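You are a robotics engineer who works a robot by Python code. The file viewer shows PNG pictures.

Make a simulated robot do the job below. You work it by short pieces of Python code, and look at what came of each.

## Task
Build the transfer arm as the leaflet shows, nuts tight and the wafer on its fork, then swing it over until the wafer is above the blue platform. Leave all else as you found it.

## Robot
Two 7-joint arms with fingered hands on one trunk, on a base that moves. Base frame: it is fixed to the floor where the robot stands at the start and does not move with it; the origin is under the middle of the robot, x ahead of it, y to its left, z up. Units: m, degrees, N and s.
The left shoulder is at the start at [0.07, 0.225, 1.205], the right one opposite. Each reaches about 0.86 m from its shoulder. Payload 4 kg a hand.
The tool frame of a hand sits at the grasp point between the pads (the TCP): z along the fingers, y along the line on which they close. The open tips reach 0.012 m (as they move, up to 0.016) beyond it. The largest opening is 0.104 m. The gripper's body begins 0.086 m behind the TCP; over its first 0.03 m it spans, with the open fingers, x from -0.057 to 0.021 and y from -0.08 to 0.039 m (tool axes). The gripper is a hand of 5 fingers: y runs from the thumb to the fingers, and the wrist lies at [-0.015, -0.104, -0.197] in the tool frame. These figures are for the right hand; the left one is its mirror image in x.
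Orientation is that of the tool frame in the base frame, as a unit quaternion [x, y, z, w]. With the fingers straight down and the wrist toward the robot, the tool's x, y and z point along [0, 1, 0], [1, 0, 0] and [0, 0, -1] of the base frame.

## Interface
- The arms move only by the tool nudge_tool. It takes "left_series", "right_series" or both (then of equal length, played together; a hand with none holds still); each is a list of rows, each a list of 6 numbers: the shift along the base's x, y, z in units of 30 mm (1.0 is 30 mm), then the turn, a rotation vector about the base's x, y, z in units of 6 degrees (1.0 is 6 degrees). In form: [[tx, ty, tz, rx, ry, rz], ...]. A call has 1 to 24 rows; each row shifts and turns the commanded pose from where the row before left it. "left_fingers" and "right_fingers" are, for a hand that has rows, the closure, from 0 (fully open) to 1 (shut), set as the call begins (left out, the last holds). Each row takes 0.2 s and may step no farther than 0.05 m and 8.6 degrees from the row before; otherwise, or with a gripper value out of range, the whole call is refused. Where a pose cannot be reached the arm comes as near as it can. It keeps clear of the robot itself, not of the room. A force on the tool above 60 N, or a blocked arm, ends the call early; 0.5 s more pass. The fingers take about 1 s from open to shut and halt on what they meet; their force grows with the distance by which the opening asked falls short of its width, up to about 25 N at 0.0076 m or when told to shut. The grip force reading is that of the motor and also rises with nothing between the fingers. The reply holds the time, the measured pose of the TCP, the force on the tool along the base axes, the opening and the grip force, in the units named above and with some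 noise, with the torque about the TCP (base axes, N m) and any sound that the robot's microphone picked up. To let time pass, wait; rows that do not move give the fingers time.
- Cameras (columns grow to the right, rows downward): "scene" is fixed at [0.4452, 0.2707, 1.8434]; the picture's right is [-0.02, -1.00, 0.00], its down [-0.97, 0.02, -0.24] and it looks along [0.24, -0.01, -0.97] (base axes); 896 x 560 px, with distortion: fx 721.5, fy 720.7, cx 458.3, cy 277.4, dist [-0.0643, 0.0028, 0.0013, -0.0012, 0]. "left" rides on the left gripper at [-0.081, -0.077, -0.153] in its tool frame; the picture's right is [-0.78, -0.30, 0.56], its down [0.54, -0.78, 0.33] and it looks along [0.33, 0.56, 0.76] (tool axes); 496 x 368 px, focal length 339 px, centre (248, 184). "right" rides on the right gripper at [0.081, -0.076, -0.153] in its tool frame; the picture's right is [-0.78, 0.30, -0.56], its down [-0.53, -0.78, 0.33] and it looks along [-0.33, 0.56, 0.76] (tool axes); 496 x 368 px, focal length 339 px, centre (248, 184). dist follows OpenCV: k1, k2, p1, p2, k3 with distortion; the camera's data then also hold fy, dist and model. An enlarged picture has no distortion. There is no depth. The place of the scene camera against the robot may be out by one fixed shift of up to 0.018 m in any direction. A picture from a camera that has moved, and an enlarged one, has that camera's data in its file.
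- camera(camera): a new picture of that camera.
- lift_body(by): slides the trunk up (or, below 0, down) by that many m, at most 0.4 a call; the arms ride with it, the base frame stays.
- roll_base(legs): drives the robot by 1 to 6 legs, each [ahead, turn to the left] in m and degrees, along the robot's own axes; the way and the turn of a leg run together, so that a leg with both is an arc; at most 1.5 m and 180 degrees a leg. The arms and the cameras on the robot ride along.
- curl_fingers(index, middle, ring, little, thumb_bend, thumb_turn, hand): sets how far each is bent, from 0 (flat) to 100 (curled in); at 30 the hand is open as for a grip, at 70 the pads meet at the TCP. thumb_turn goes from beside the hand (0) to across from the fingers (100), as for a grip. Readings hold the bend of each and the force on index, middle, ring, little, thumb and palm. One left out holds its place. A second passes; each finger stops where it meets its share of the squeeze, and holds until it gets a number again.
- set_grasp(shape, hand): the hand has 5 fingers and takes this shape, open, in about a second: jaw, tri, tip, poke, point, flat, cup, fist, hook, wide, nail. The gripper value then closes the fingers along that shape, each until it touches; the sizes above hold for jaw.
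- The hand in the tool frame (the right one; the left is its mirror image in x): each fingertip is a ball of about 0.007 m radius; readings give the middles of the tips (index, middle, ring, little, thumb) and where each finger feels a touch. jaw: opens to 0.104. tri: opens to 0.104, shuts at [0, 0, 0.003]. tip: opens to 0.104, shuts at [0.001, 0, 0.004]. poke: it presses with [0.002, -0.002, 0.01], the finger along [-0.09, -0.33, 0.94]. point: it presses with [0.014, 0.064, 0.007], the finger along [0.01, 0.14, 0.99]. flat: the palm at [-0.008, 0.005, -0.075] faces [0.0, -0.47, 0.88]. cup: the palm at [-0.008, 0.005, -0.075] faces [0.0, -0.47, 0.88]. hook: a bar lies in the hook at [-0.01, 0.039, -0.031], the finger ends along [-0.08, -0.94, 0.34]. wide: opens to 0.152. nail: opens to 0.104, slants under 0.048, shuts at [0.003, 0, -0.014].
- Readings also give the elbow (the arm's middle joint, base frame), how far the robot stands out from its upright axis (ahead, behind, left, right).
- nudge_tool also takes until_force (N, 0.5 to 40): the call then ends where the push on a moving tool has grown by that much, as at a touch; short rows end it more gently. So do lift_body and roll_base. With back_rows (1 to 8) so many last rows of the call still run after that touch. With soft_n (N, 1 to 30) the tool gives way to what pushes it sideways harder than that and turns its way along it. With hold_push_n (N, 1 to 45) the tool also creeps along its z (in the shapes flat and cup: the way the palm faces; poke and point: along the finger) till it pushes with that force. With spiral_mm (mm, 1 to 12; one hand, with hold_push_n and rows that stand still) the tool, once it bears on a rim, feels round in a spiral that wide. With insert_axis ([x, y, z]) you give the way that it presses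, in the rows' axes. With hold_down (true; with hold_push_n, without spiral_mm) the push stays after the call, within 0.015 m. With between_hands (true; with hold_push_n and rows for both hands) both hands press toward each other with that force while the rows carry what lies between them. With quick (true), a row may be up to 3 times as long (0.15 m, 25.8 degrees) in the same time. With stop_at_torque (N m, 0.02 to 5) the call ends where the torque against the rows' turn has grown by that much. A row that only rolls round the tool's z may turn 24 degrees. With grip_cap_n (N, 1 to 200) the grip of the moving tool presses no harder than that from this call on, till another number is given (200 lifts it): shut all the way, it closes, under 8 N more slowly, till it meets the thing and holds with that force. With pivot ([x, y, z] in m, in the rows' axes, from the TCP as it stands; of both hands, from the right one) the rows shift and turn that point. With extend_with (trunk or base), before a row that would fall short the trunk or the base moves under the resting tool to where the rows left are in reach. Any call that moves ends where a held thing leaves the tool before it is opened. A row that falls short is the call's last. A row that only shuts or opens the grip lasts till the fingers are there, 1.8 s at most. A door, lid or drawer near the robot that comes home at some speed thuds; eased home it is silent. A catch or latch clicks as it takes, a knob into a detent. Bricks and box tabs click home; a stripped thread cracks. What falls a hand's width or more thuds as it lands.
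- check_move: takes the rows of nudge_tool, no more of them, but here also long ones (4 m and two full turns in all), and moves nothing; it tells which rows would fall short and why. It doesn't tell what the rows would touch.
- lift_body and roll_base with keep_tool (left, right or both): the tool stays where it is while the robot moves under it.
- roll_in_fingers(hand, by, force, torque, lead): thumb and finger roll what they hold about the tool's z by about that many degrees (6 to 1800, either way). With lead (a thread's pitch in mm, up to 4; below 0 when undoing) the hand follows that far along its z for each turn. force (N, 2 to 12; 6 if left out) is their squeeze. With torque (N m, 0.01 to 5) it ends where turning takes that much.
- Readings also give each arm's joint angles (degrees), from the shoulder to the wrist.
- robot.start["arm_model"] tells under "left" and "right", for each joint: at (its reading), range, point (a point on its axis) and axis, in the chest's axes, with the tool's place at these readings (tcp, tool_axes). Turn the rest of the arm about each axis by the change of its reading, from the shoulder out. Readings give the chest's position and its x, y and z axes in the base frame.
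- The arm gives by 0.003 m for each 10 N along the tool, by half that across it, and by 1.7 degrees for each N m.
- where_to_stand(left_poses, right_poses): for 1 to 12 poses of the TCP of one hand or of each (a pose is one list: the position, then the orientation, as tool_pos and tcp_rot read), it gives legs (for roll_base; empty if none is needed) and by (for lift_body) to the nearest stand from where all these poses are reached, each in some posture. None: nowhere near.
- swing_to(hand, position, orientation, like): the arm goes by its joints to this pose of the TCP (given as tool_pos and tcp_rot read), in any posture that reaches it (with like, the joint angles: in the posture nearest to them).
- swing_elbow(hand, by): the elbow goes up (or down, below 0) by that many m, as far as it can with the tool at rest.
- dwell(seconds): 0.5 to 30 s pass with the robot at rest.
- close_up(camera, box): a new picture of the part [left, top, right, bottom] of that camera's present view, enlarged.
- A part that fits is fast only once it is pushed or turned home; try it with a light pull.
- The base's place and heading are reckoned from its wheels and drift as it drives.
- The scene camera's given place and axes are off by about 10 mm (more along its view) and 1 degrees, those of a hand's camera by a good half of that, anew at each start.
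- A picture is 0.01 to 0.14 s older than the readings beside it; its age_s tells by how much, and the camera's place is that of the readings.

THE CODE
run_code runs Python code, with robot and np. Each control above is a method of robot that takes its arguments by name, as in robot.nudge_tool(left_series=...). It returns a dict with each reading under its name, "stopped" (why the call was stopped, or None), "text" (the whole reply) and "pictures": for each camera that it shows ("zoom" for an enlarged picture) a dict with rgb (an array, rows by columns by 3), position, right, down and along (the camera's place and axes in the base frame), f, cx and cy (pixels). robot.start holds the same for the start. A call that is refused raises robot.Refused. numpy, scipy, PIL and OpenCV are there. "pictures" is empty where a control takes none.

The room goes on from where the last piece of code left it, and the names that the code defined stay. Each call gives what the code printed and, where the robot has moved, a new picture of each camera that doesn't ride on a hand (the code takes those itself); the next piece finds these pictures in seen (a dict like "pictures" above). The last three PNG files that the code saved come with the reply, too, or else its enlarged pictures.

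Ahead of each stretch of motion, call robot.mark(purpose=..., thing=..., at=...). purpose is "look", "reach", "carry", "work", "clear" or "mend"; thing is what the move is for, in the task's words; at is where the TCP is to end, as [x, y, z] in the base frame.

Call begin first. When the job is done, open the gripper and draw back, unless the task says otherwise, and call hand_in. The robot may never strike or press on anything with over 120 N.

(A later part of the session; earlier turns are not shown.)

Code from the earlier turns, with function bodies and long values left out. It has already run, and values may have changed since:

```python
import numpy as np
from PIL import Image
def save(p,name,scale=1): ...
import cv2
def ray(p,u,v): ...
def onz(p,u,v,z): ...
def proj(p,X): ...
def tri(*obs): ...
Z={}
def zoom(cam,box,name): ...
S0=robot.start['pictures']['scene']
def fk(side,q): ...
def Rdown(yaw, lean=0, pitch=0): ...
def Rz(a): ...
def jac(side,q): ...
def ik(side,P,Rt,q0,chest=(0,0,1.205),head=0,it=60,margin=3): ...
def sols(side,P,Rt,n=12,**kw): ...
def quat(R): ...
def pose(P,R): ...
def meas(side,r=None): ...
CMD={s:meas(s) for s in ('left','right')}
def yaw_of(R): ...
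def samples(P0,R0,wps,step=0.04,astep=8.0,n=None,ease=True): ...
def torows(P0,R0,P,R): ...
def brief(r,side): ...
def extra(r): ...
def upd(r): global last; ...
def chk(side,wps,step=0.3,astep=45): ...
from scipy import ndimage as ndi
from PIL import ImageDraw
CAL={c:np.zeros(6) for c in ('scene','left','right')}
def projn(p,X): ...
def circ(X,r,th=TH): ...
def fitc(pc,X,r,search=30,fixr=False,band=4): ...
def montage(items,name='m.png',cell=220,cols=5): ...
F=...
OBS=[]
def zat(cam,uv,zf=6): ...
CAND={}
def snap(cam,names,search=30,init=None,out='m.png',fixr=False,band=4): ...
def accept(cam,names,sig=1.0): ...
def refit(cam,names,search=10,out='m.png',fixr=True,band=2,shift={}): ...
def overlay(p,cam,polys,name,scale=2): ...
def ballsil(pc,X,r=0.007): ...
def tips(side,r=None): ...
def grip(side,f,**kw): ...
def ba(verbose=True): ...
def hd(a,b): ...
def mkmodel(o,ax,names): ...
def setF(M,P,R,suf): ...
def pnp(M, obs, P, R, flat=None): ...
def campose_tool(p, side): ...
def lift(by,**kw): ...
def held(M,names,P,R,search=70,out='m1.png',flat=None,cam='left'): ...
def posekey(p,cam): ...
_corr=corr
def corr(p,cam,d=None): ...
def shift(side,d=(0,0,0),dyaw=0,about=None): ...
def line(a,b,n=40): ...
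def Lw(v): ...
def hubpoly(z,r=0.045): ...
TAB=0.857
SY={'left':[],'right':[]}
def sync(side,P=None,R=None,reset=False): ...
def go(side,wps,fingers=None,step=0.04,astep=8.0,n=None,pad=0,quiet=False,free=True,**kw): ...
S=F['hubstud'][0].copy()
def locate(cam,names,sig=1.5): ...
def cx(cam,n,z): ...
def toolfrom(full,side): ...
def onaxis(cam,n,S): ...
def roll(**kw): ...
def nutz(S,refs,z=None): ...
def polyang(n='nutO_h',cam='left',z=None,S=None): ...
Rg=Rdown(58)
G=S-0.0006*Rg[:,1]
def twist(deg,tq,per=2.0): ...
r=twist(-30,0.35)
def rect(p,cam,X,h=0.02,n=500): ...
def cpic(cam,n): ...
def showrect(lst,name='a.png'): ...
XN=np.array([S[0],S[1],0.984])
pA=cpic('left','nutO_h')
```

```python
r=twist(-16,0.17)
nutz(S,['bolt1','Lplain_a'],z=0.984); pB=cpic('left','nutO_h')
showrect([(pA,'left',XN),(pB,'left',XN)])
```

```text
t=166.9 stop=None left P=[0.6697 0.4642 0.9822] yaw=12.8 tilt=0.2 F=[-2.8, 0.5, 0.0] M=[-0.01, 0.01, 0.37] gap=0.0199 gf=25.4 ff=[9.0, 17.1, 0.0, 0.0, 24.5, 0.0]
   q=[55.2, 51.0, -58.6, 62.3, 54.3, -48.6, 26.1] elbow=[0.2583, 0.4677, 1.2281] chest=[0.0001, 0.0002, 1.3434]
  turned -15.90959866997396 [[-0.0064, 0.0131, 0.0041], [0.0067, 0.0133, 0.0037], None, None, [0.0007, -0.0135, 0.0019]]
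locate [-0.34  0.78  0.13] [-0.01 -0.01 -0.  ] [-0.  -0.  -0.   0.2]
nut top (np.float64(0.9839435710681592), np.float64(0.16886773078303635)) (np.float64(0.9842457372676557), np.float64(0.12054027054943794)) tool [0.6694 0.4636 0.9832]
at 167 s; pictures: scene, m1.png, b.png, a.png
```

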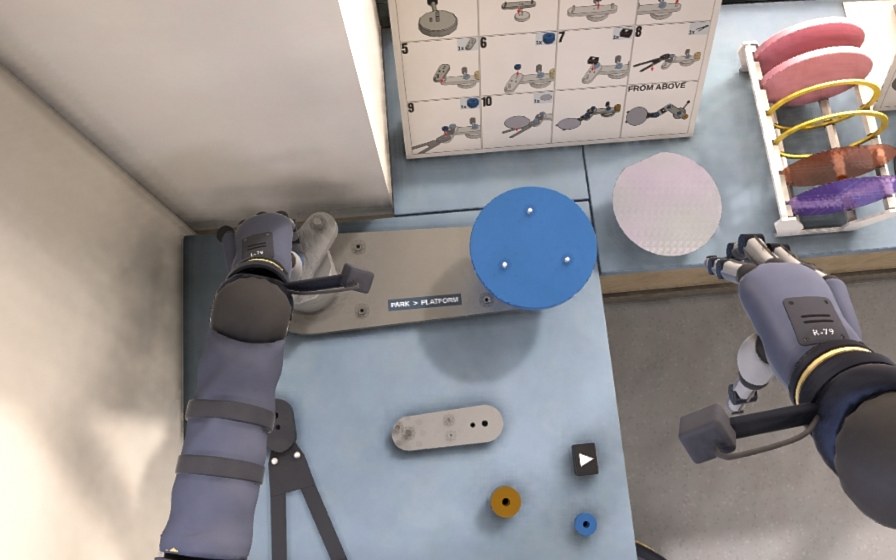

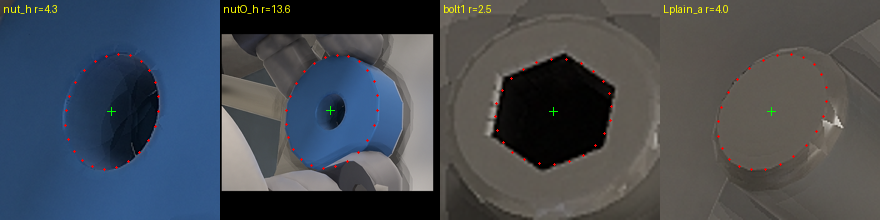

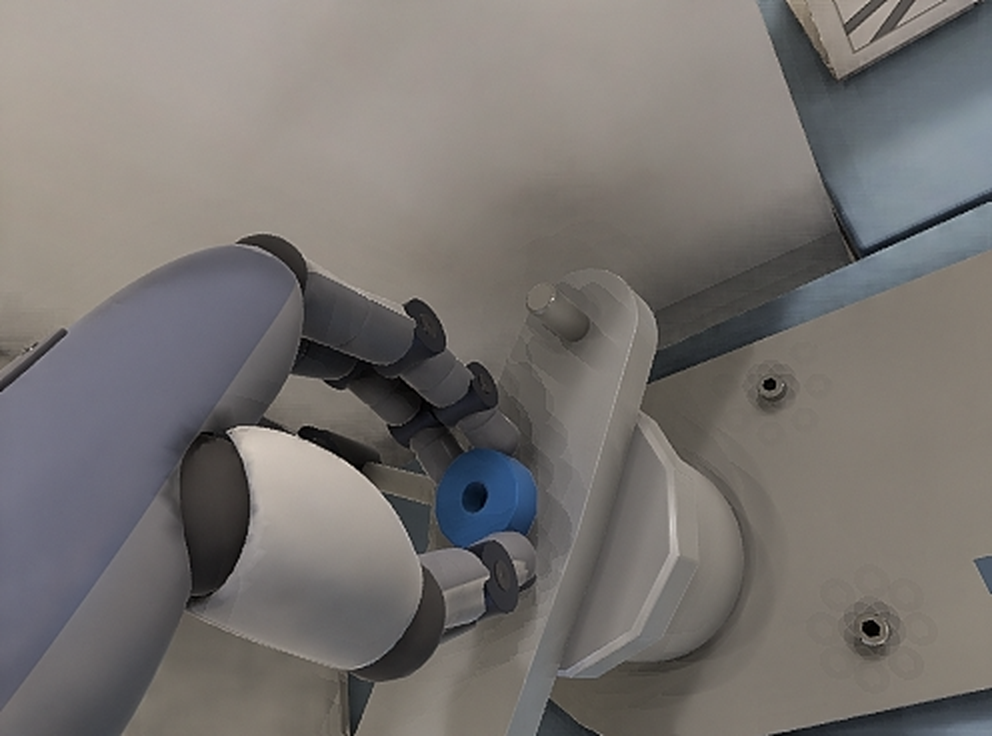

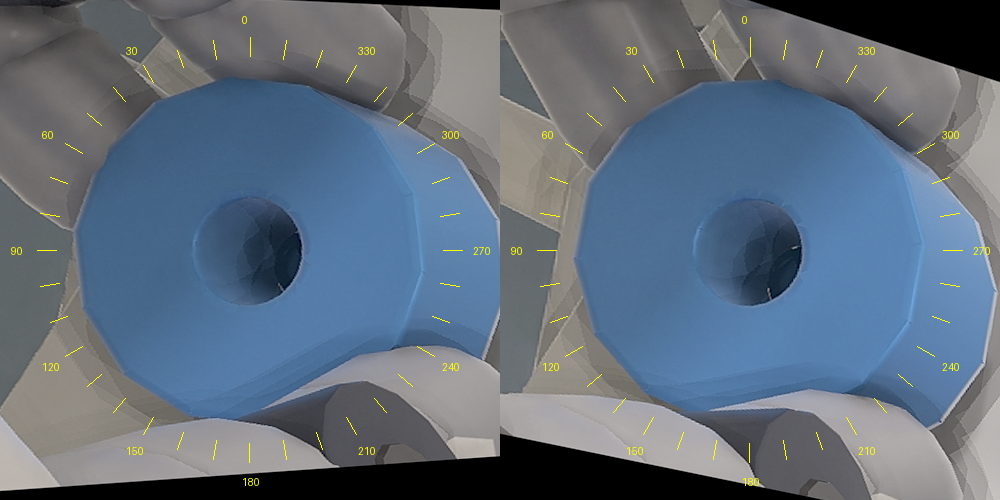

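```python
p=robot.camera(camera='right')['pictures']['right']; save(p,'a.png',2)
p=zoom('right',[150,0,400,150],'t'); save(p,'b.png',2)
p=zoom('left',[360,0,496,60],'t'); 
```

```text
at 167 s; pictures: a.png, b.png, t.png
```

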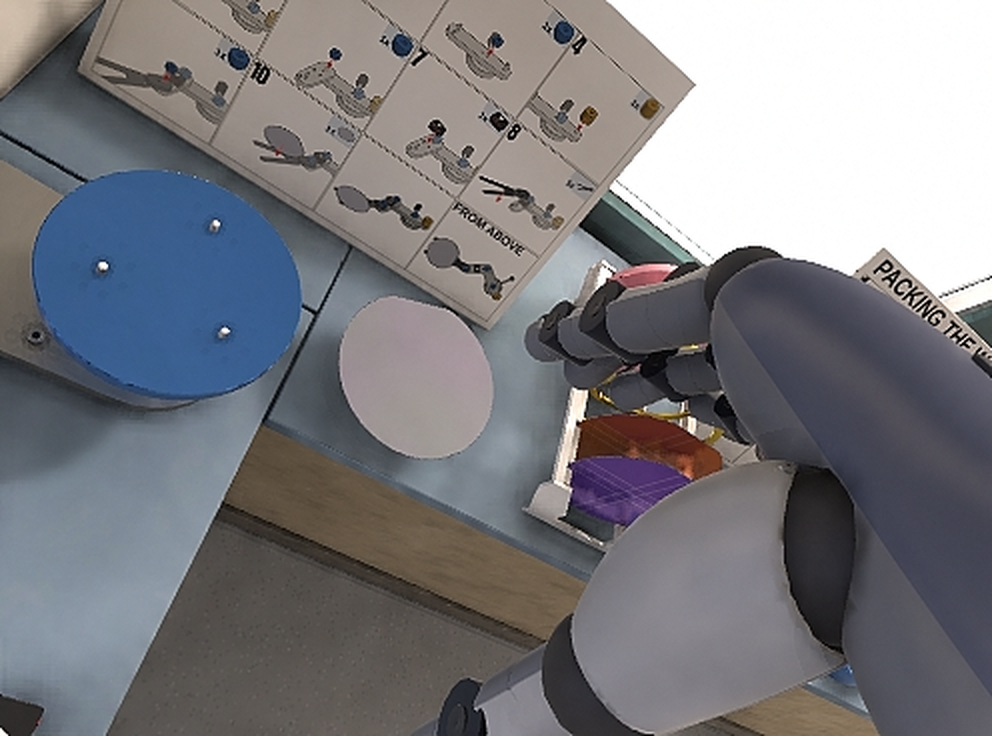

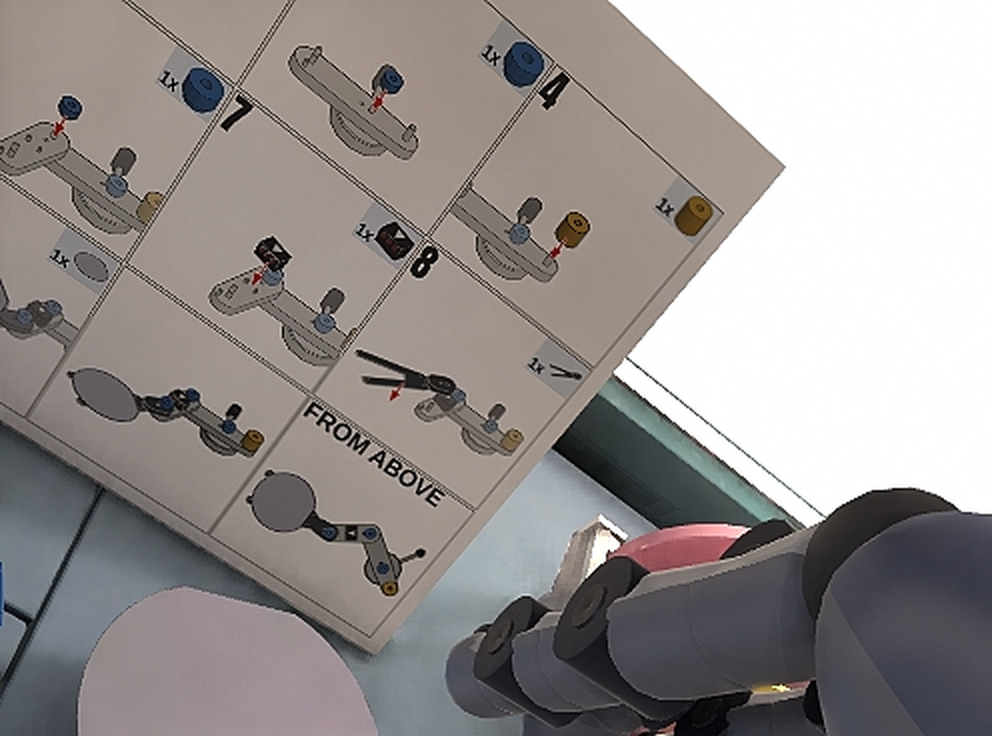

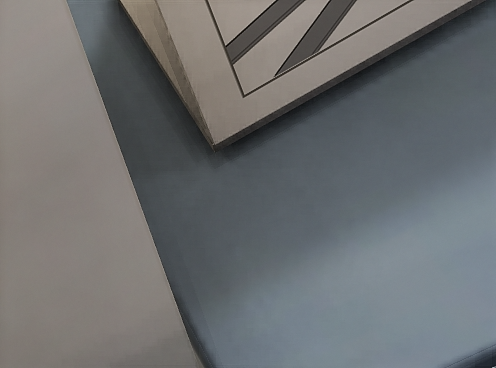

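```python
r=twist(-16,0.14)
nutz(S,['bolt1','Lplain_a'],z=0.984); pC=cpic('left','nutO_h')
showrect([(pB,'left',XN),(pC,'left',XN)])
```

```text
t=168.9 stop=None left P=[0.6765 0.4667 0.9834] yaw=-3.8 tilt=0.6 F=[13.6, 4.9, -0.3] M=[-0.02, -0.03, -0.02] gap=0.0042 gf=25.4 ff=[11.6, 0.0, 0.0, 0.1, 21.3, 0.1]
   q=[55.7, 50.3, -55.7, 55.3, 72.2, -45.7, -5.5] elbow=[0.2606, 0.47, 1.2264] chest=[0.0038, 0.0015, 1.3428]
  turned -16.562292664235617 [[-0.0056, 0.0059, 0.0034], None, None, None, [0.0096, 0.0022, 0.0004]]
locate [-0.8   0.17 -0.48] [-0.  0. -0.] [ 0.4  0.  -0.5  0. ]
nut top (np.float64(0.9838495449892749), np.float64(0.24783581312027209)) (np.float64(0.9837967200275657), np.float64(0.06543967523626851)) tool [0.677  0.4669 0.9842]
at 169 s; pictures: scene, m1.png, b.png, a.png
```

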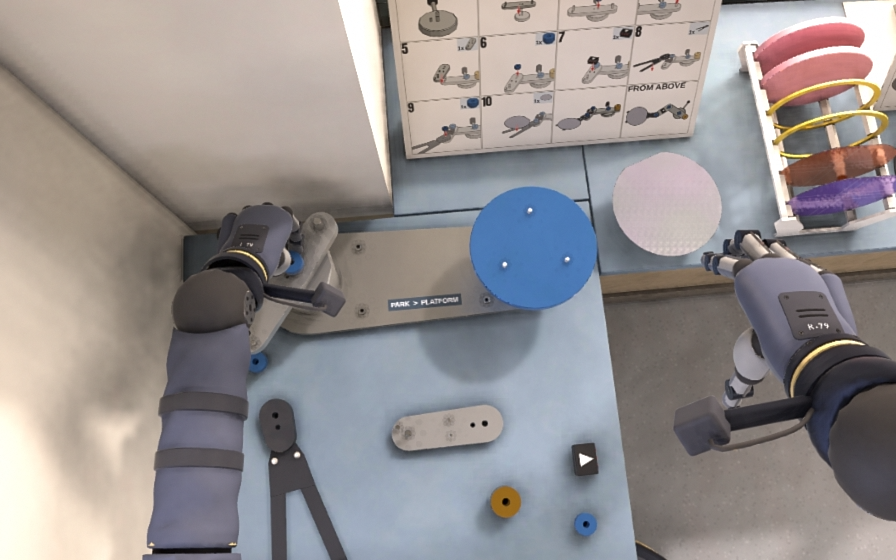

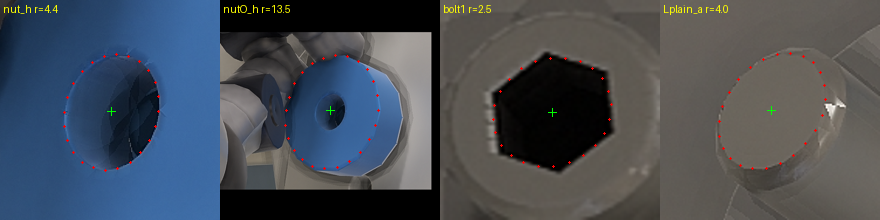

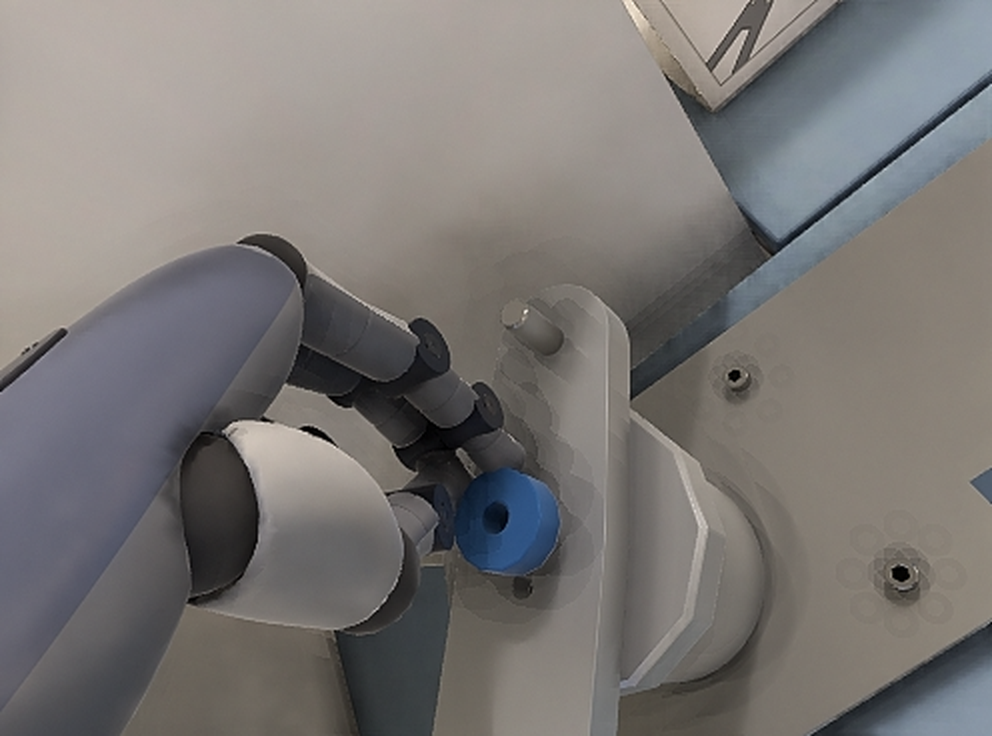

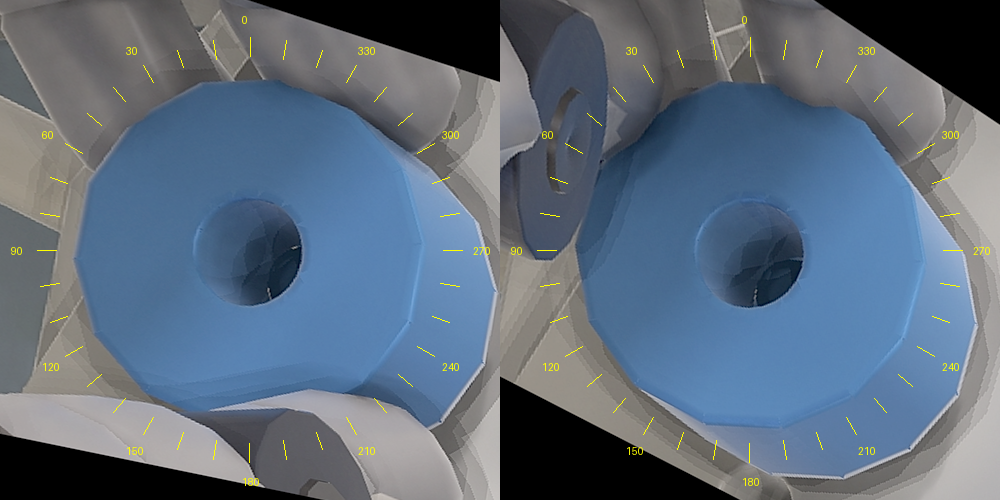

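```python
fullA=robot.camera(camera='left')['pictures']['left']
robot.mark(purpose='clear',thing='nut',at=[0.66,0.45,1.02])
CMD['left']=(np.array([0.6700,0.4642,0.9825]),Rdown(-3.5))
r=go('left',[([0.672,0.466,1.000],Rdown(-3.5)),([0.668,0.462,1.02],Rdown(-3.5))],fingers=0.9,step=0.012,free=False)
def vline(*obs):
    A=[];b=[]
    for pc,u,v in obs:
        o,d=ray(pc,u,v); n=np.array([-d[1],d[0]]); n/=np.linalg.norm(n); A.append(n); b.append(n@o[:2])
    x=np.linalg.lstsq(np.array(A),np.array(b),rcond=None)[0]; return x,np.array(A)@x-np.array(b)
ps=corr(S0,'scene'); pl=corr(fullA,'left')
print('pillar corner',vline((ps,340,2),(ps,388,205),(pl,311,1),(pl,376,113)))
ps2=corr(Z['Shub'],'scene'); print([onz(ps2,u,v,TAB).round(4) for u,v in [(0,87),(896,14),(0,112),(896,41)]])
print('wall corner',onz(ps,184,237,TAB),onz(ps,183,480,TAB), onz(ps,197,231,TAB))
F['cwO']=[np.array([0.376,0.207,0.887]),0.02]; F['cw'][0]=onz(corr(OBS[23]['p'],'scene'),*OBS[23]['uv'],0.887); print(OBS[23]['name'],F['cw'])
zoom('scene',[480,480,535,525],'t')
```

```text
t=170.4 stop=None left P=[0.6682 0.4615 1.021 ] yaw=-3.8 tilt=0.0 F=[0.4, 0.6, -0.2] M=[0.0, -0.02, -0.01] gap=0.0105 gf=0.1 ff=[0.1, 0.0, 0.0, 0.0, 0.0, 0.0]
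   q=[58.9, 53.6, -58.1, 61.1, 72.1, -49.4, -1.0] elbow=[0.2541, 0.481, 1.2413] chest=[-0.0001, 0.0011, 1.3417]
pillar corner (array([0.7828, 0.3555]), array([ 0.0026, -0.0025, -0.0009,  0.0008]))
[array([0.755 , 0.6112, 0.857 ]), array([0.7686, 0.3983, 0.857 ]), array([0.7488, 0.6108, 0.857 ]), array([0.7618, 0.3982, 0.857 ])]
wall corner [0.7446 0.6478 0.857 ] [0.4118 0.6275 0.857 ] [0.7531 0.6297 0.857 ]
cw [array([0.3782, 0.2085, 0.887 ]), 0.0052]
at 170 s; pictures: scene, t.png
```

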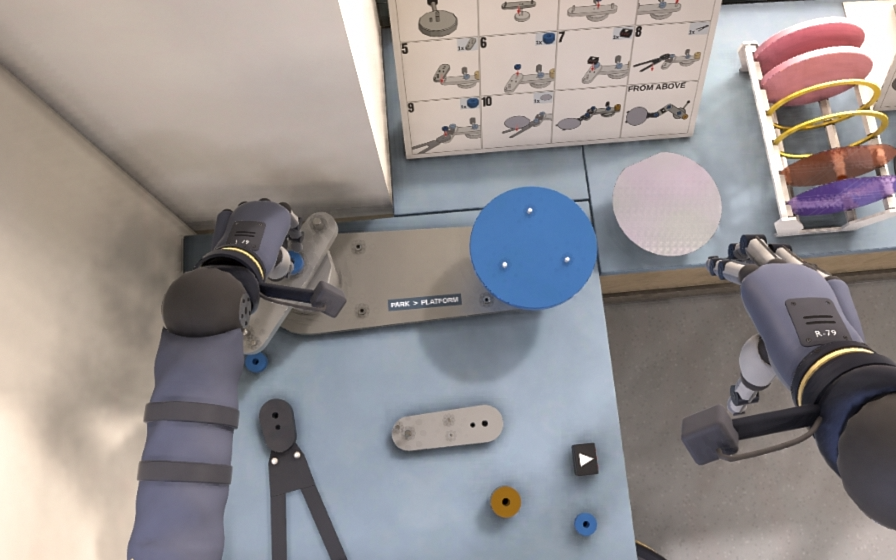

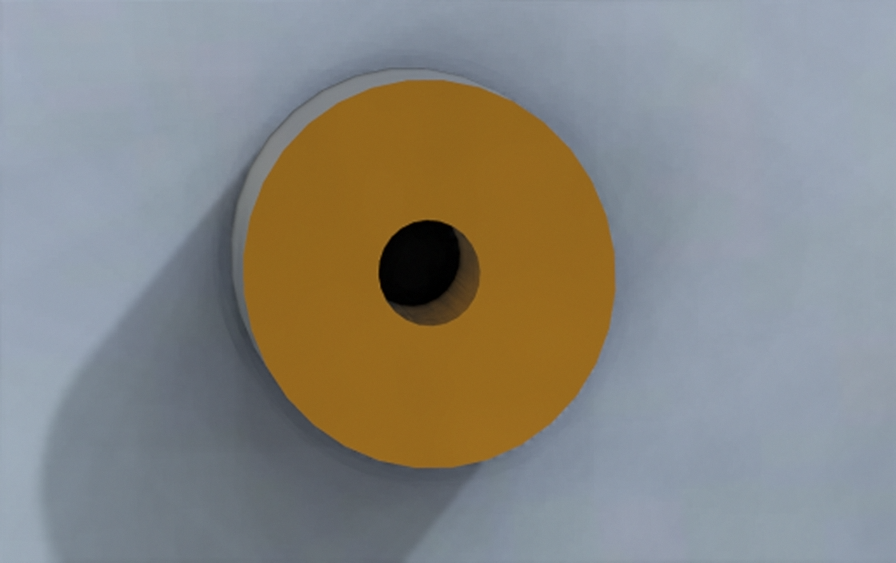

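```python
sync('left',reset=True)
C=F['cw'][0].copy()
robot.mark(purpose='reach',thing='counterweight',at=[C[0],C[1],0.882])
r=go('left',[([0.55,0.36,1.03],Rdown(8)),([C[0]+0.008,C[1]+0.006,0.945],Rdown(22))],fingers=0.45,step=0.042,pad=1)
F['cwO'][0]=C.copy(); F['cwO'][1]=0.019
full=snap('left',['cw','cwO','Sbig','Ssm','Sstud','nutC'],search=60,out='m1.png',band=3); save(full,'b.png',2)
```

```text
t=173.5 stop=None left P=[0.3853 0.2129 0.9438] yaw=21.9 tilt=0.2 F=[-0.6, 0.9, 0.4] M=[-0.01, 0.01, 0.04] gap=0.0562 gf=0.1 ff=[0.0, 0.0, 0.0, 0.0, 0.0, 0.1]
   q=[30.8, 54.3, -72.2, 132.7, 7.7, -91.7, 95.6] elbow=[0.1822, 0.4798, 1.1663] chest=[0.0013, -0.0008, 1.3422]
at 174 s; pictures: scene, m1.png, b.png
```

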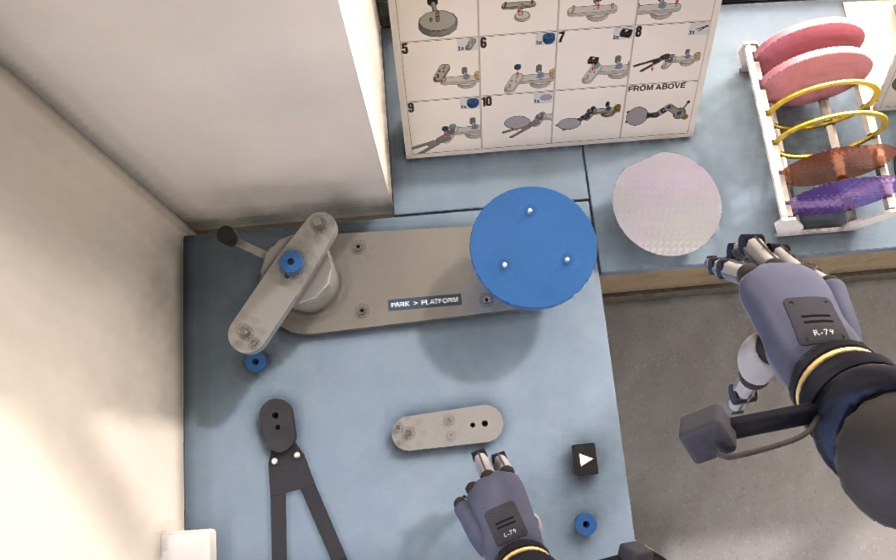

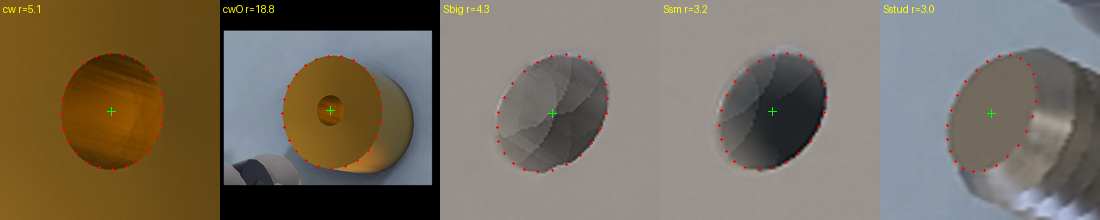

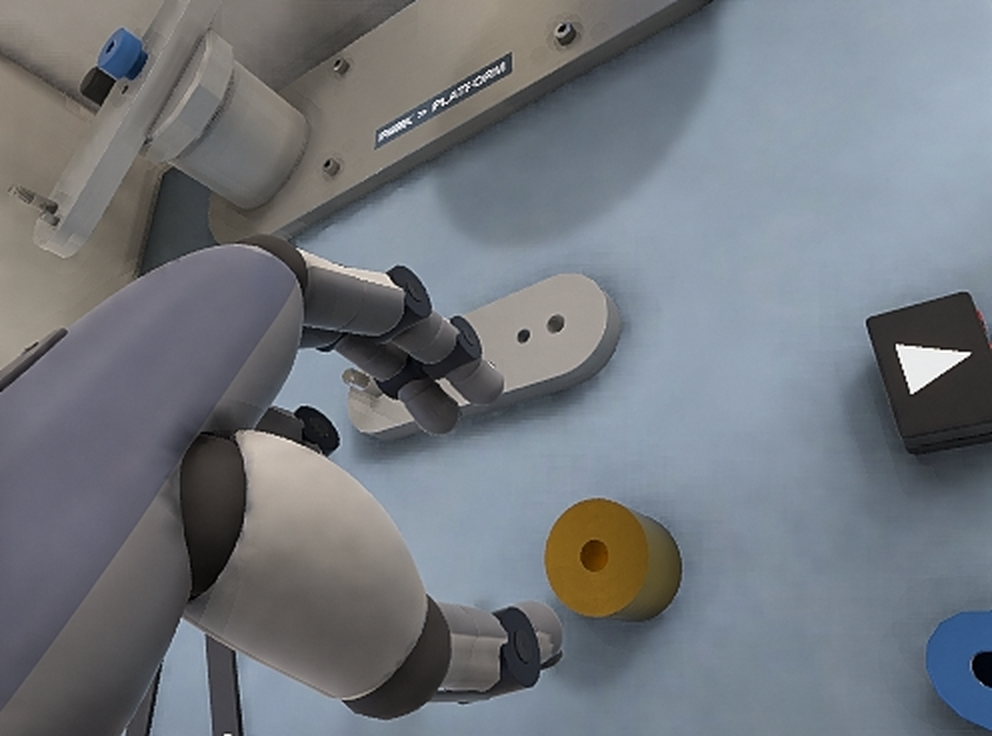

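```python
accept('left',['cw','Sbig','Ssm','Sstud'],1.5)
F['nut1']=[np.array([S[0],S[1],0.984]),0.0045]
snap('left',['bolt2','bolt4','bolt1'],search=30,out='m1.png',band=3); accept('left',['bolt2','bolt4','bolt1'],1.5)
snap('scene',['Lplain_a','Lstud_a','Lpin_a','nut1','hubpin','knob','Sstud','Sbig'],search=5,out='m1.png',band=2,fixr=True)
ba(['cw','Sbig','Sstud','hubstud'])
for n in ['Lplain_a','Lstud_a','Lpin_a','nut1','knob','Sstud']: print(n,cx('scene',n,F[n][0][2]),F[n][0])
zoom('left',[20,0,103,62],'t'); zoom('left',[413,135,496,235],'L2sens')
```

```text
rms px 0.47 cost 23.2 n 111 worst [('left', 'knob', 95, 2.2), ('scene', 'knob', 2, 1.3), ('left', 'Lsm', 64, 1.3), ('left', 'knob', 89, 1.1)]
scene [ 1.4 12.6 14.5] [ 0.    0.13 -0.12] +- [2.  2.1 2.1] [0.12 0.12 0.11]
left [ 4.6 -0.4  0.6] [ 0.18 -0.4  -0.66] +- [0.9 0.7 1.2] [0.09 0.08 0.09]
right [-7.6 -5.5  9. ] [-0.02  0.33  0.15] +- [1.6 1.6 1.6] [0.2  0.18 0.14]
Sbig      [0.4768 0.2315 0.8698] [0.4 0.5 1.4]
Sstud     [0.4662 0.3308 0.892 ] [0.3 0.4 1.4]
cw        [0.3781 0.2085 0.886 ] [0.5 0.6 1.5]
hubstud   [0.6699 0.4651 0.977 ] [0.4 0.5 1.4]
Lplain_a [0.7187 0.4337 0.9887] [0.7191 0.434  0.9887]
Lstud_a [0.5858 0.5189 0.9909] [0.5855 0.5187 0.9909]
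Lpin_a [0.5731 0.509  0.9758] [0.5728 0.5088 0.9758]
nut1 [0.6698 0.4652 0.984 ] [0.6699 0.4651 0.984 ]
knob [0.7142 0.5545 0.9619] [0.7143 0.5548 0.9619]
Sstud [0.4662 0.3308 0.892 ] [0.4662 0.3308 0.892 ]
at 174 s; pictures: m1.png, t.png, L2sens.png
```

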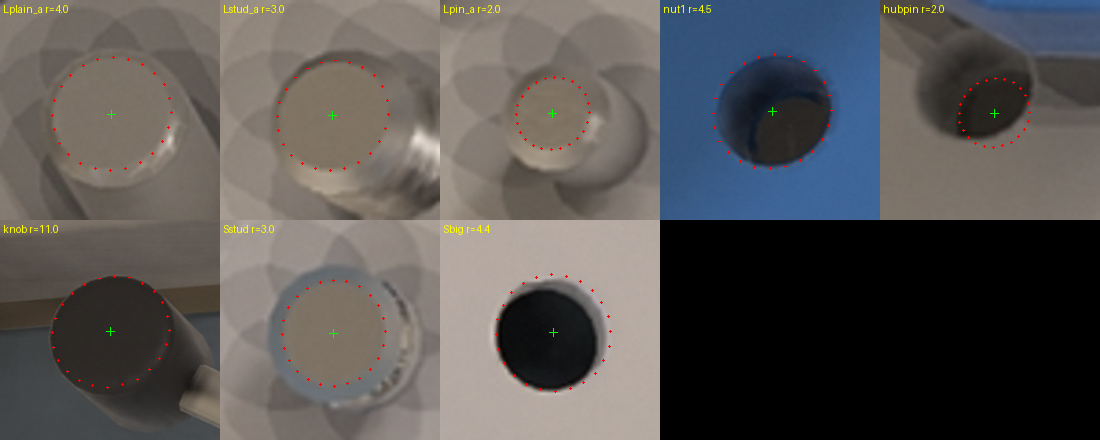

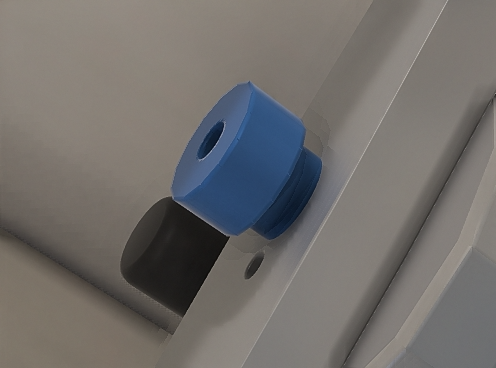

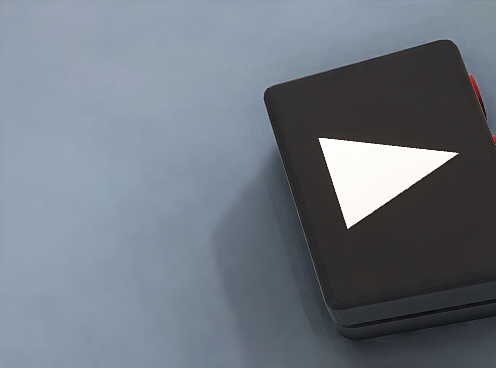

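```python
for n in ['Lplain_a','Lstud_a','Lpin_a']: F[n][0]=cx('scene',n,F[n][0][2])
C=F['cw'][0].copy(); Rg=Rdown(24); G=C-0.0005*Rg[:,1]
r=go('left',[([G[0]+0.001,G[1]+0.001,0.91],Rg),([G[0],G[1],0.881],Rg)],step=0.02,pad=1)
r=grip('left',1.0); print(r.get('left_touch'))
LP=F['Lplain_a'][0].copy()
robot.mark(purpose='carry',thing='counterweight',at=[LP[0],LP[1],0.992])
Rg=Rdown(54)
r=go('left',[([G[0]+0.004,G[1]+0.003,0.93],Rdown(25)),([0.50,0.29,1.02],Rdown(38)),([LP[0]-0.025,LP[1]-0.04,1.027],Rg)],step=0.04,pad=2)
P,R=meas('left'); F['cw_h']=[P+R@np.array([0,0.0005,-0.005]),0.0052]; F['cwO_h']=[F['cw_h'][0].copy(),0.019]
full=snap('left',['cw_h','cwO_h','Lplain_a','nut1','bolt1','bolt2','knob'],search=25,out='m1.png',band=3); save(full,'b.png',2)
```

```text
t=174.9 stop=None left P=[0.3756 0.2092 0.8814] yaw=24.0 tilt=0.3 F=[-0.3, -0.8, 0.5] M=[-0.01, 0.02, 0.01] gap=0.0562 gf=0.1 ff=[0.1, 0.0, 0.1, 0.0, 0.0, 0.0]
   q=[25.0, 50.0, -75.1, 123.8, -0.5, -87.3, 99.7] elbow=[0.169, 0.4671, 1.1394] chest=[0.0014, -0.0007, 1.3422]
t=177.0 stop=None left P=[0.377  0.211  0.8809] yaw=24.0 tilt=0.3 F=[0.0, 0.6, 1.0] M=[0.0, -0.02, 0.03] gap=0.0275 gf=24.9 ff=[11.5, 11.8, 0.1, 0.0, 23.7, 0.0]
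   q=[25.0, 50.1, -75.1, 123.7, -0.5, -87.3, 99.7] elbow=[0.169, 0.4671, 1.1394] chest=[0.0014, -0.0005, 1.3422]
   tips [[-0.0099, 0.0224, 0.0042], [0.0084, 0.0209, 0.0032], [0.0253, -0.0061, -0.0615], [0.0364, -0.0081, -0.0679], [-0.0005, -0.0223, 0.0031]]
[[-0.0078, 0.018, 0.0044], [0.0069, 0.0183, 0.003], None, None, [0.0003, -0.0185, 0.0032]]
t=180.9 stop=None left P=[0.6943 0.3949 1.0297] yaw=53.6 tilt=0.3 F=[0.3, 0.1, -3.1] M=[-0.03, 0.02, -0.03] gap=0.027 gf=25.3 ff=[12.6, 12.6, 0.0, 0.1, 23.7, 0.0]
   q=[61.1, 35.1, -54.7, 62.2, 25.6, -82.7, 73.8] elbow=[0.3205, 0.4009, 1.2173] chest=[0.0005, -0.0003, 1.3425]
   touch [[-0.0077, 0.0178, 0.0037], [0.0074, 0.0173, 0.0041], None, None, [0.0005, -0.0177, 0.0033]]
at 181 s; pictures: scene, m1.png, b.png
```

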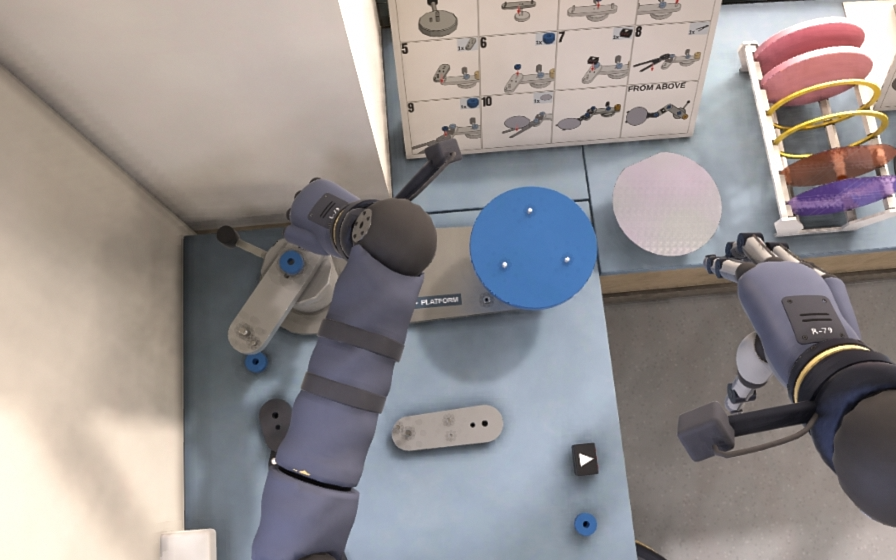

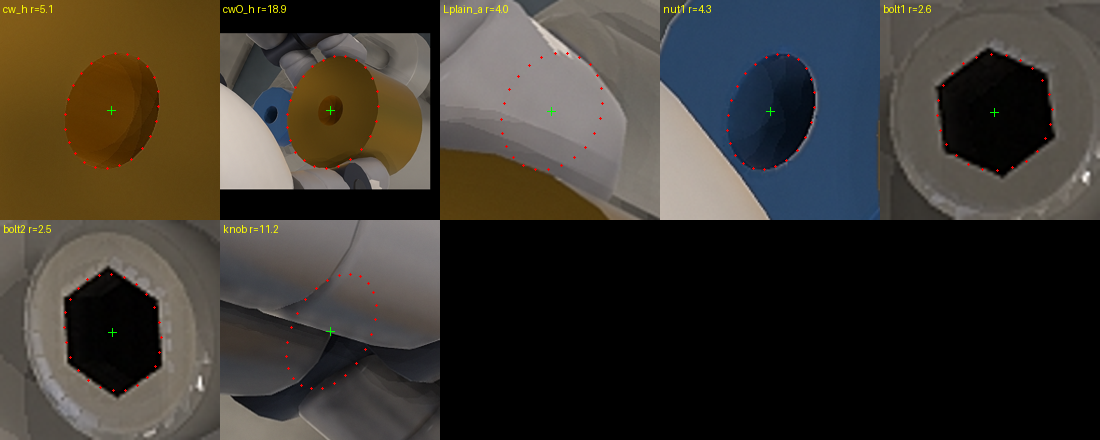

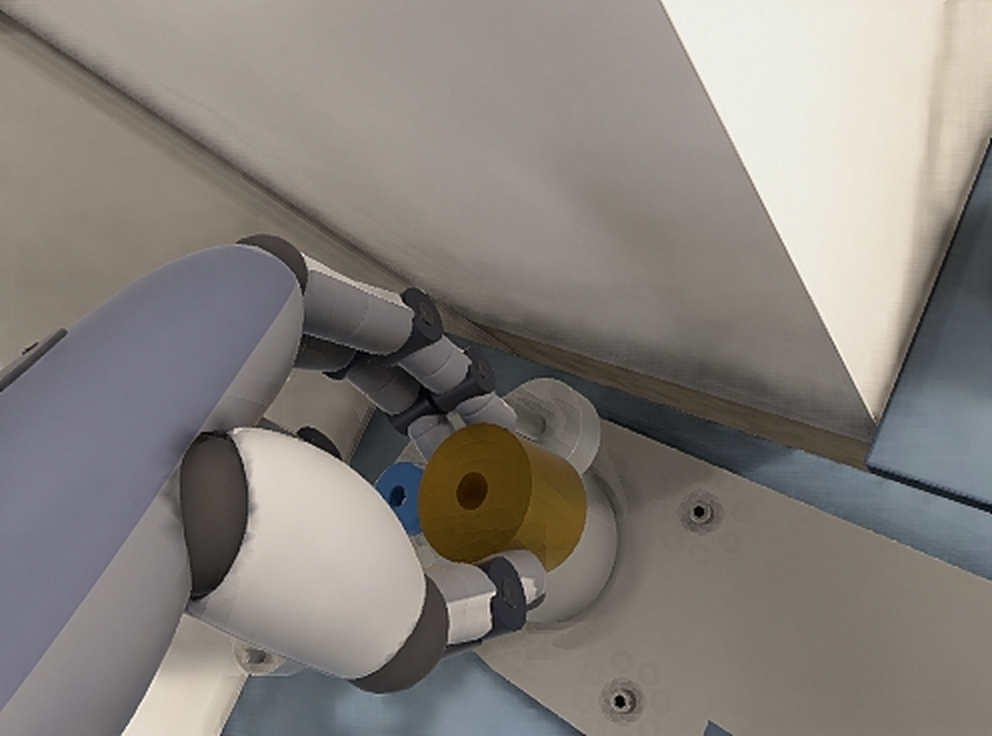

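```python
locate('left',['nut1','bolt1','bolt2'])
Pt,Rt=toolfrom(full,'left'); print(Pt,CMD['left'][0])
def sized(cam,n,r):
    c=CAND[(cam,n)]; q=corr(c['p'],cam); o,d=ray(q,*c['uv']); X0=c['X']; dist=np.linalg.norm(X0-_corr(c['p'],cam,CAL[cam])['position']); return o+d*dist*r/c['r']
print(CAND[('left','cwO_h')]['r'],sized('left','cwO_h',0.0189),cx('left','cw_h',Pt[2]+0.005),cx('left','cwO_h',Pt[2]+0.005))
X=sized('left','cwO_h',0.0189); print(Rt.T@(X-Pt))
overlay(cpic('left','cwO_h'),'left',[circ(X,0.0189),circ(X-[0,0,0.030],0.0189)],'a.png',2)
pl=corr(full,'left'); print('pillar',vline((ps,340,2),(ps,388,205),(pl,331,1),(pl,437,210)),vline((ps,0,60),(ps,197,231),(pl,0,5),(pl,190,133)))
```

```text
locate [-0.23  0.77  0.48] [-0.01 -0.01  0.02] [ 0.3 -0.1 -0.   0.8 -0.4 -0.2]
[0.6942 0.394  1.0294] [0.6938 0.394  1.0277]
0.01891597560636913 [0.6952 0.3941 1.0343] [0.6952 0.3941 1.0344] [0.6952 0.3941 1.0344]
[-0.0007  0.0007 -0.005 ]
pillar (array([0.7933, 0.358 ]), array([ 0.0026, -0.0027, -0.0003,  0.0004])) (array([0.7674, 0.6475]), array([-0.001 ,  0.001 ,  0.0008, -0.0008]))
at 181 s; pictures: a.png
```

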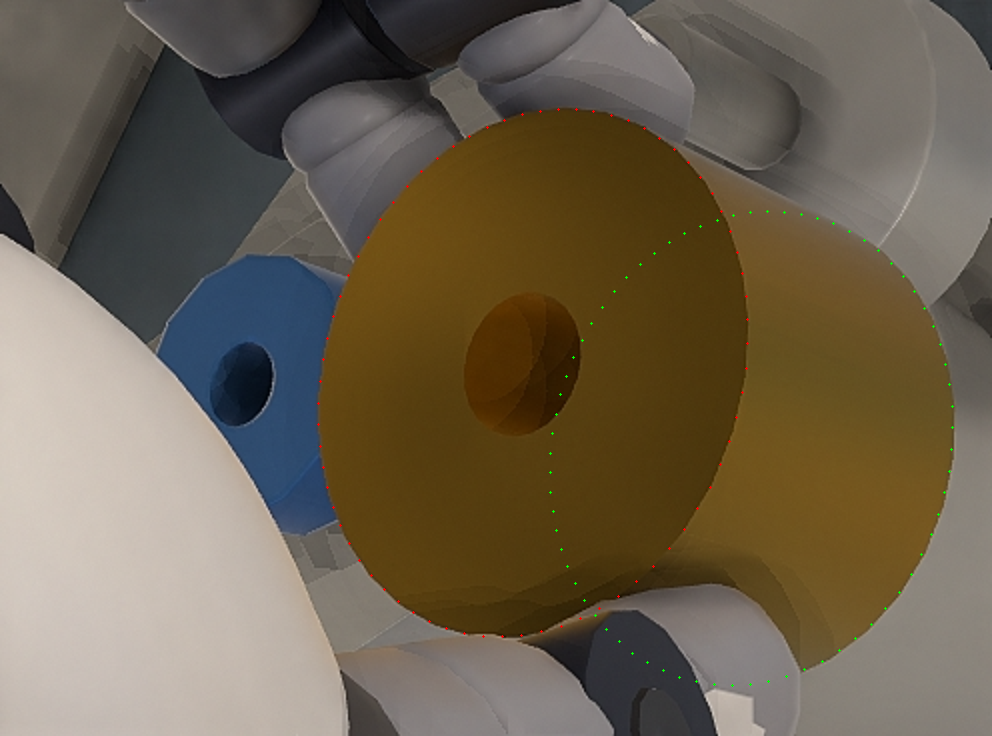

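```python
cwT=Rt.T@(X-Pt); d=LP-X; P,R=CMD['left']
r=go('left',[([P[0]+0.7*d[0],P[1]+0.7*d[1],P[2]-0.005],R),([P[0]+d[0],P[1]+d[1],P[2]-0.012],R)],step=0.018,pad=2)
P,R=meas('left'); F['cw_h'][0]=P+R@cwT; F['cwO_h'][0]=F['cw_h'][0].copy()
full=snap('left',['cw_h','cwO_h','Lstud_a','Lpin_a','bolt1','knob'],search=25,out='m1.png',band=3); save(full,'b.png',2)
```

```text
t=182.2 stop=None left P=[0.7168 0.4329 1.0154] yaw=53.6 tilt=0.2 F=[-1.1, 0.1, -2.9] M=[-0.03, 0.02, -0.01] gap=0.027 gf=25.5 ff=[12.7, 12.8, 0.1, 0.0, 23.6, 0.0]
   q=[63.7, 31.9, -54.0, 47.5, 25.7, -73.6, 67.5] elbow=[0.334, 0.3835, 1.2261] chest=[0.0002, -0.0002, 1.3425]
   touch [[-0.0073, 0.0174, 0.0042], [0.0069, 0.0177, 0.0038], None, None, [-0.0001, -0.0183, 0.0025]]
at 182 s; pictures: scene, m1.png, b.png
```

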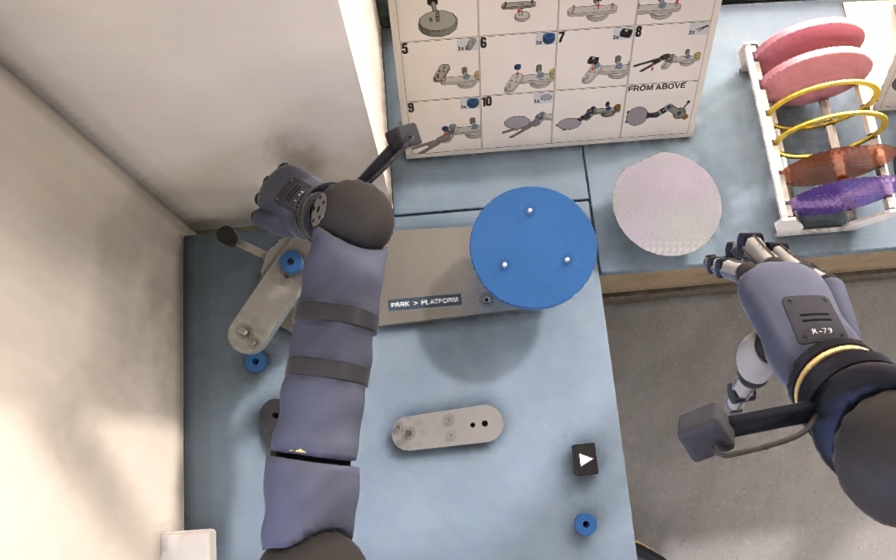

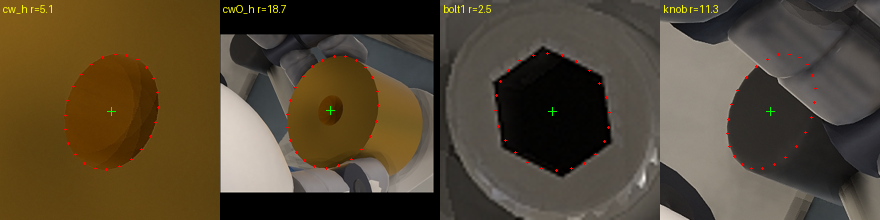

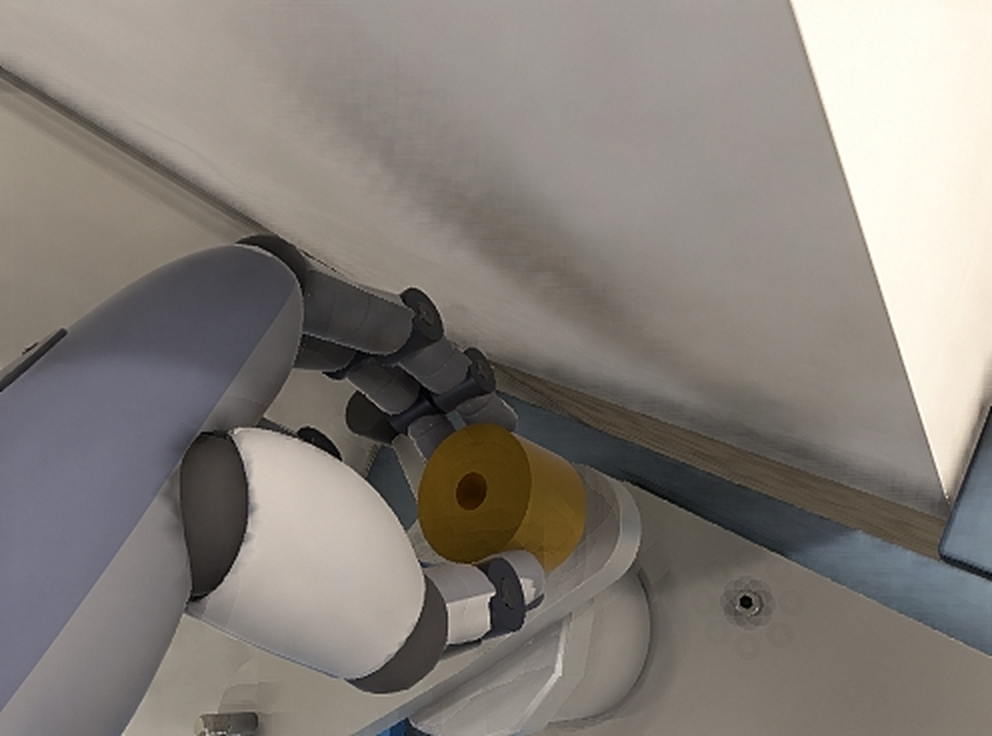

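```python
locate('left',['bolt1'])
Pt,Rt=toolfrom(full,'left'); X=Pt+Rt@cwT; print(Pt,CMD['left'][0],X,LP,sized('left','cwO_h',0.0189),(LP-X)*1000)
p=zoom('left',[245,215,345,315],'t')
overlay(p,'left',[circ([LP[0],LP[1],0.9665],0.0195),circ(X-[0,0,0.030],0.0189),circ([LP[0],LP[1],0.952],0.020)],'a.png',2)
```

```text
locate [-0.13  0.63 -0.12] [-0.01 -0.    0.01] [-0.   0.2]
[0.7176 0.433  1.0143] [0.717  0.4334 1.0157] [0.7186 0.4331 1.0193] [0.7187 0.4337 0.9887] [0.7185 0.4333 1.0191] [  0.0479   0.6048 -30.5124]
at 182 s; pictures: t.png, a.png
```

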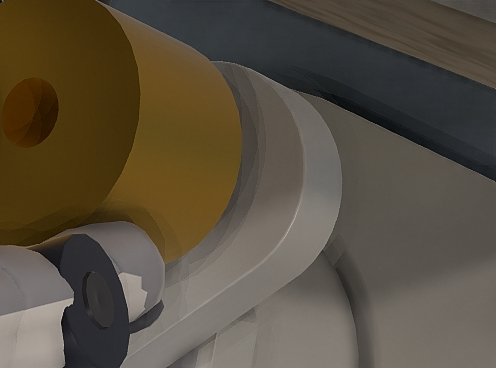

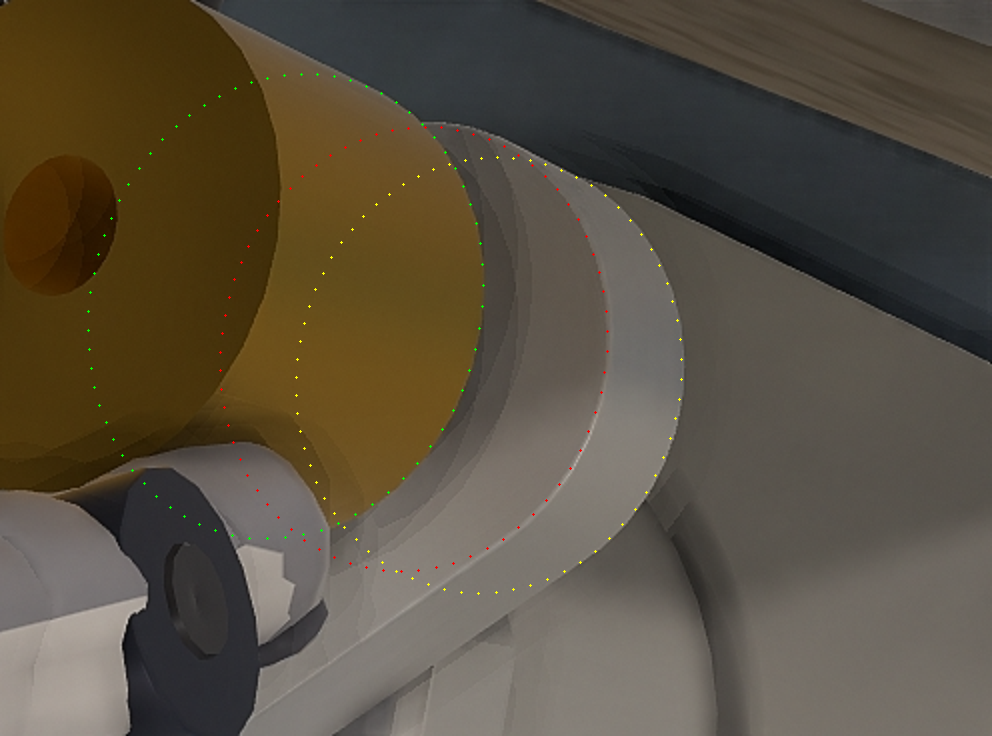

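```python
P,R=CMD['left']
r=go('left',[([P[0],P[1]+0.0006,P[2]-0.002],R),([P[0],P[1]+0.0006,0.987],R)],step=0.004,until_force=8)
P,R=meas('left'); F['cw_h'][0]=P+R@cwT; F['cwO_h'][0]=F['cw_h'][0].copy()
full=snap('left',['cw_h','cwO_h','bolt1'],search=25,out='m1.png',band=3); save(full,'b.png',2)
locate('left',['bolt1']); print(onaxis('left','cw_h',LP),onaxis('left','cwO_h',LP))
```

```text
t=184.2 stop=None left P=[0.7178 0.4345 0.992 ] yaw=53.9 tilt=0.4 F=[0.2, -1.1, 4.0] M=[0.05, -0.02, 0.0] gap=0.027 gf=24.7 ff=[13.3, 12.8, 0.1, 0.1, 24.4, 0.1]
   q=[62.7, 30.7, -55.7, 43.9, 25.8, -69.5, 68.6] elbow=[0.3376, 0.379, 1.218] chest=[0.0, 0.001, 1.3438]
   touch [[-0.0082, 0.0176, 0.0044], [0.0066, 0.0168, 0.004], None, None, [0.0008, -0.0182, 0.0026]]
locate [-1.08  0.32  0.12] [-0.01 -0.02  0.01] [-0.2  0.1]
(np.float64(0.9965086300955267), np.float64(0.19648630712936702)) (np.float64(0.9965422846308591), np.float64(0.1718886742625338))
at 184 s; pictures: scene, m1.png, b.png
```

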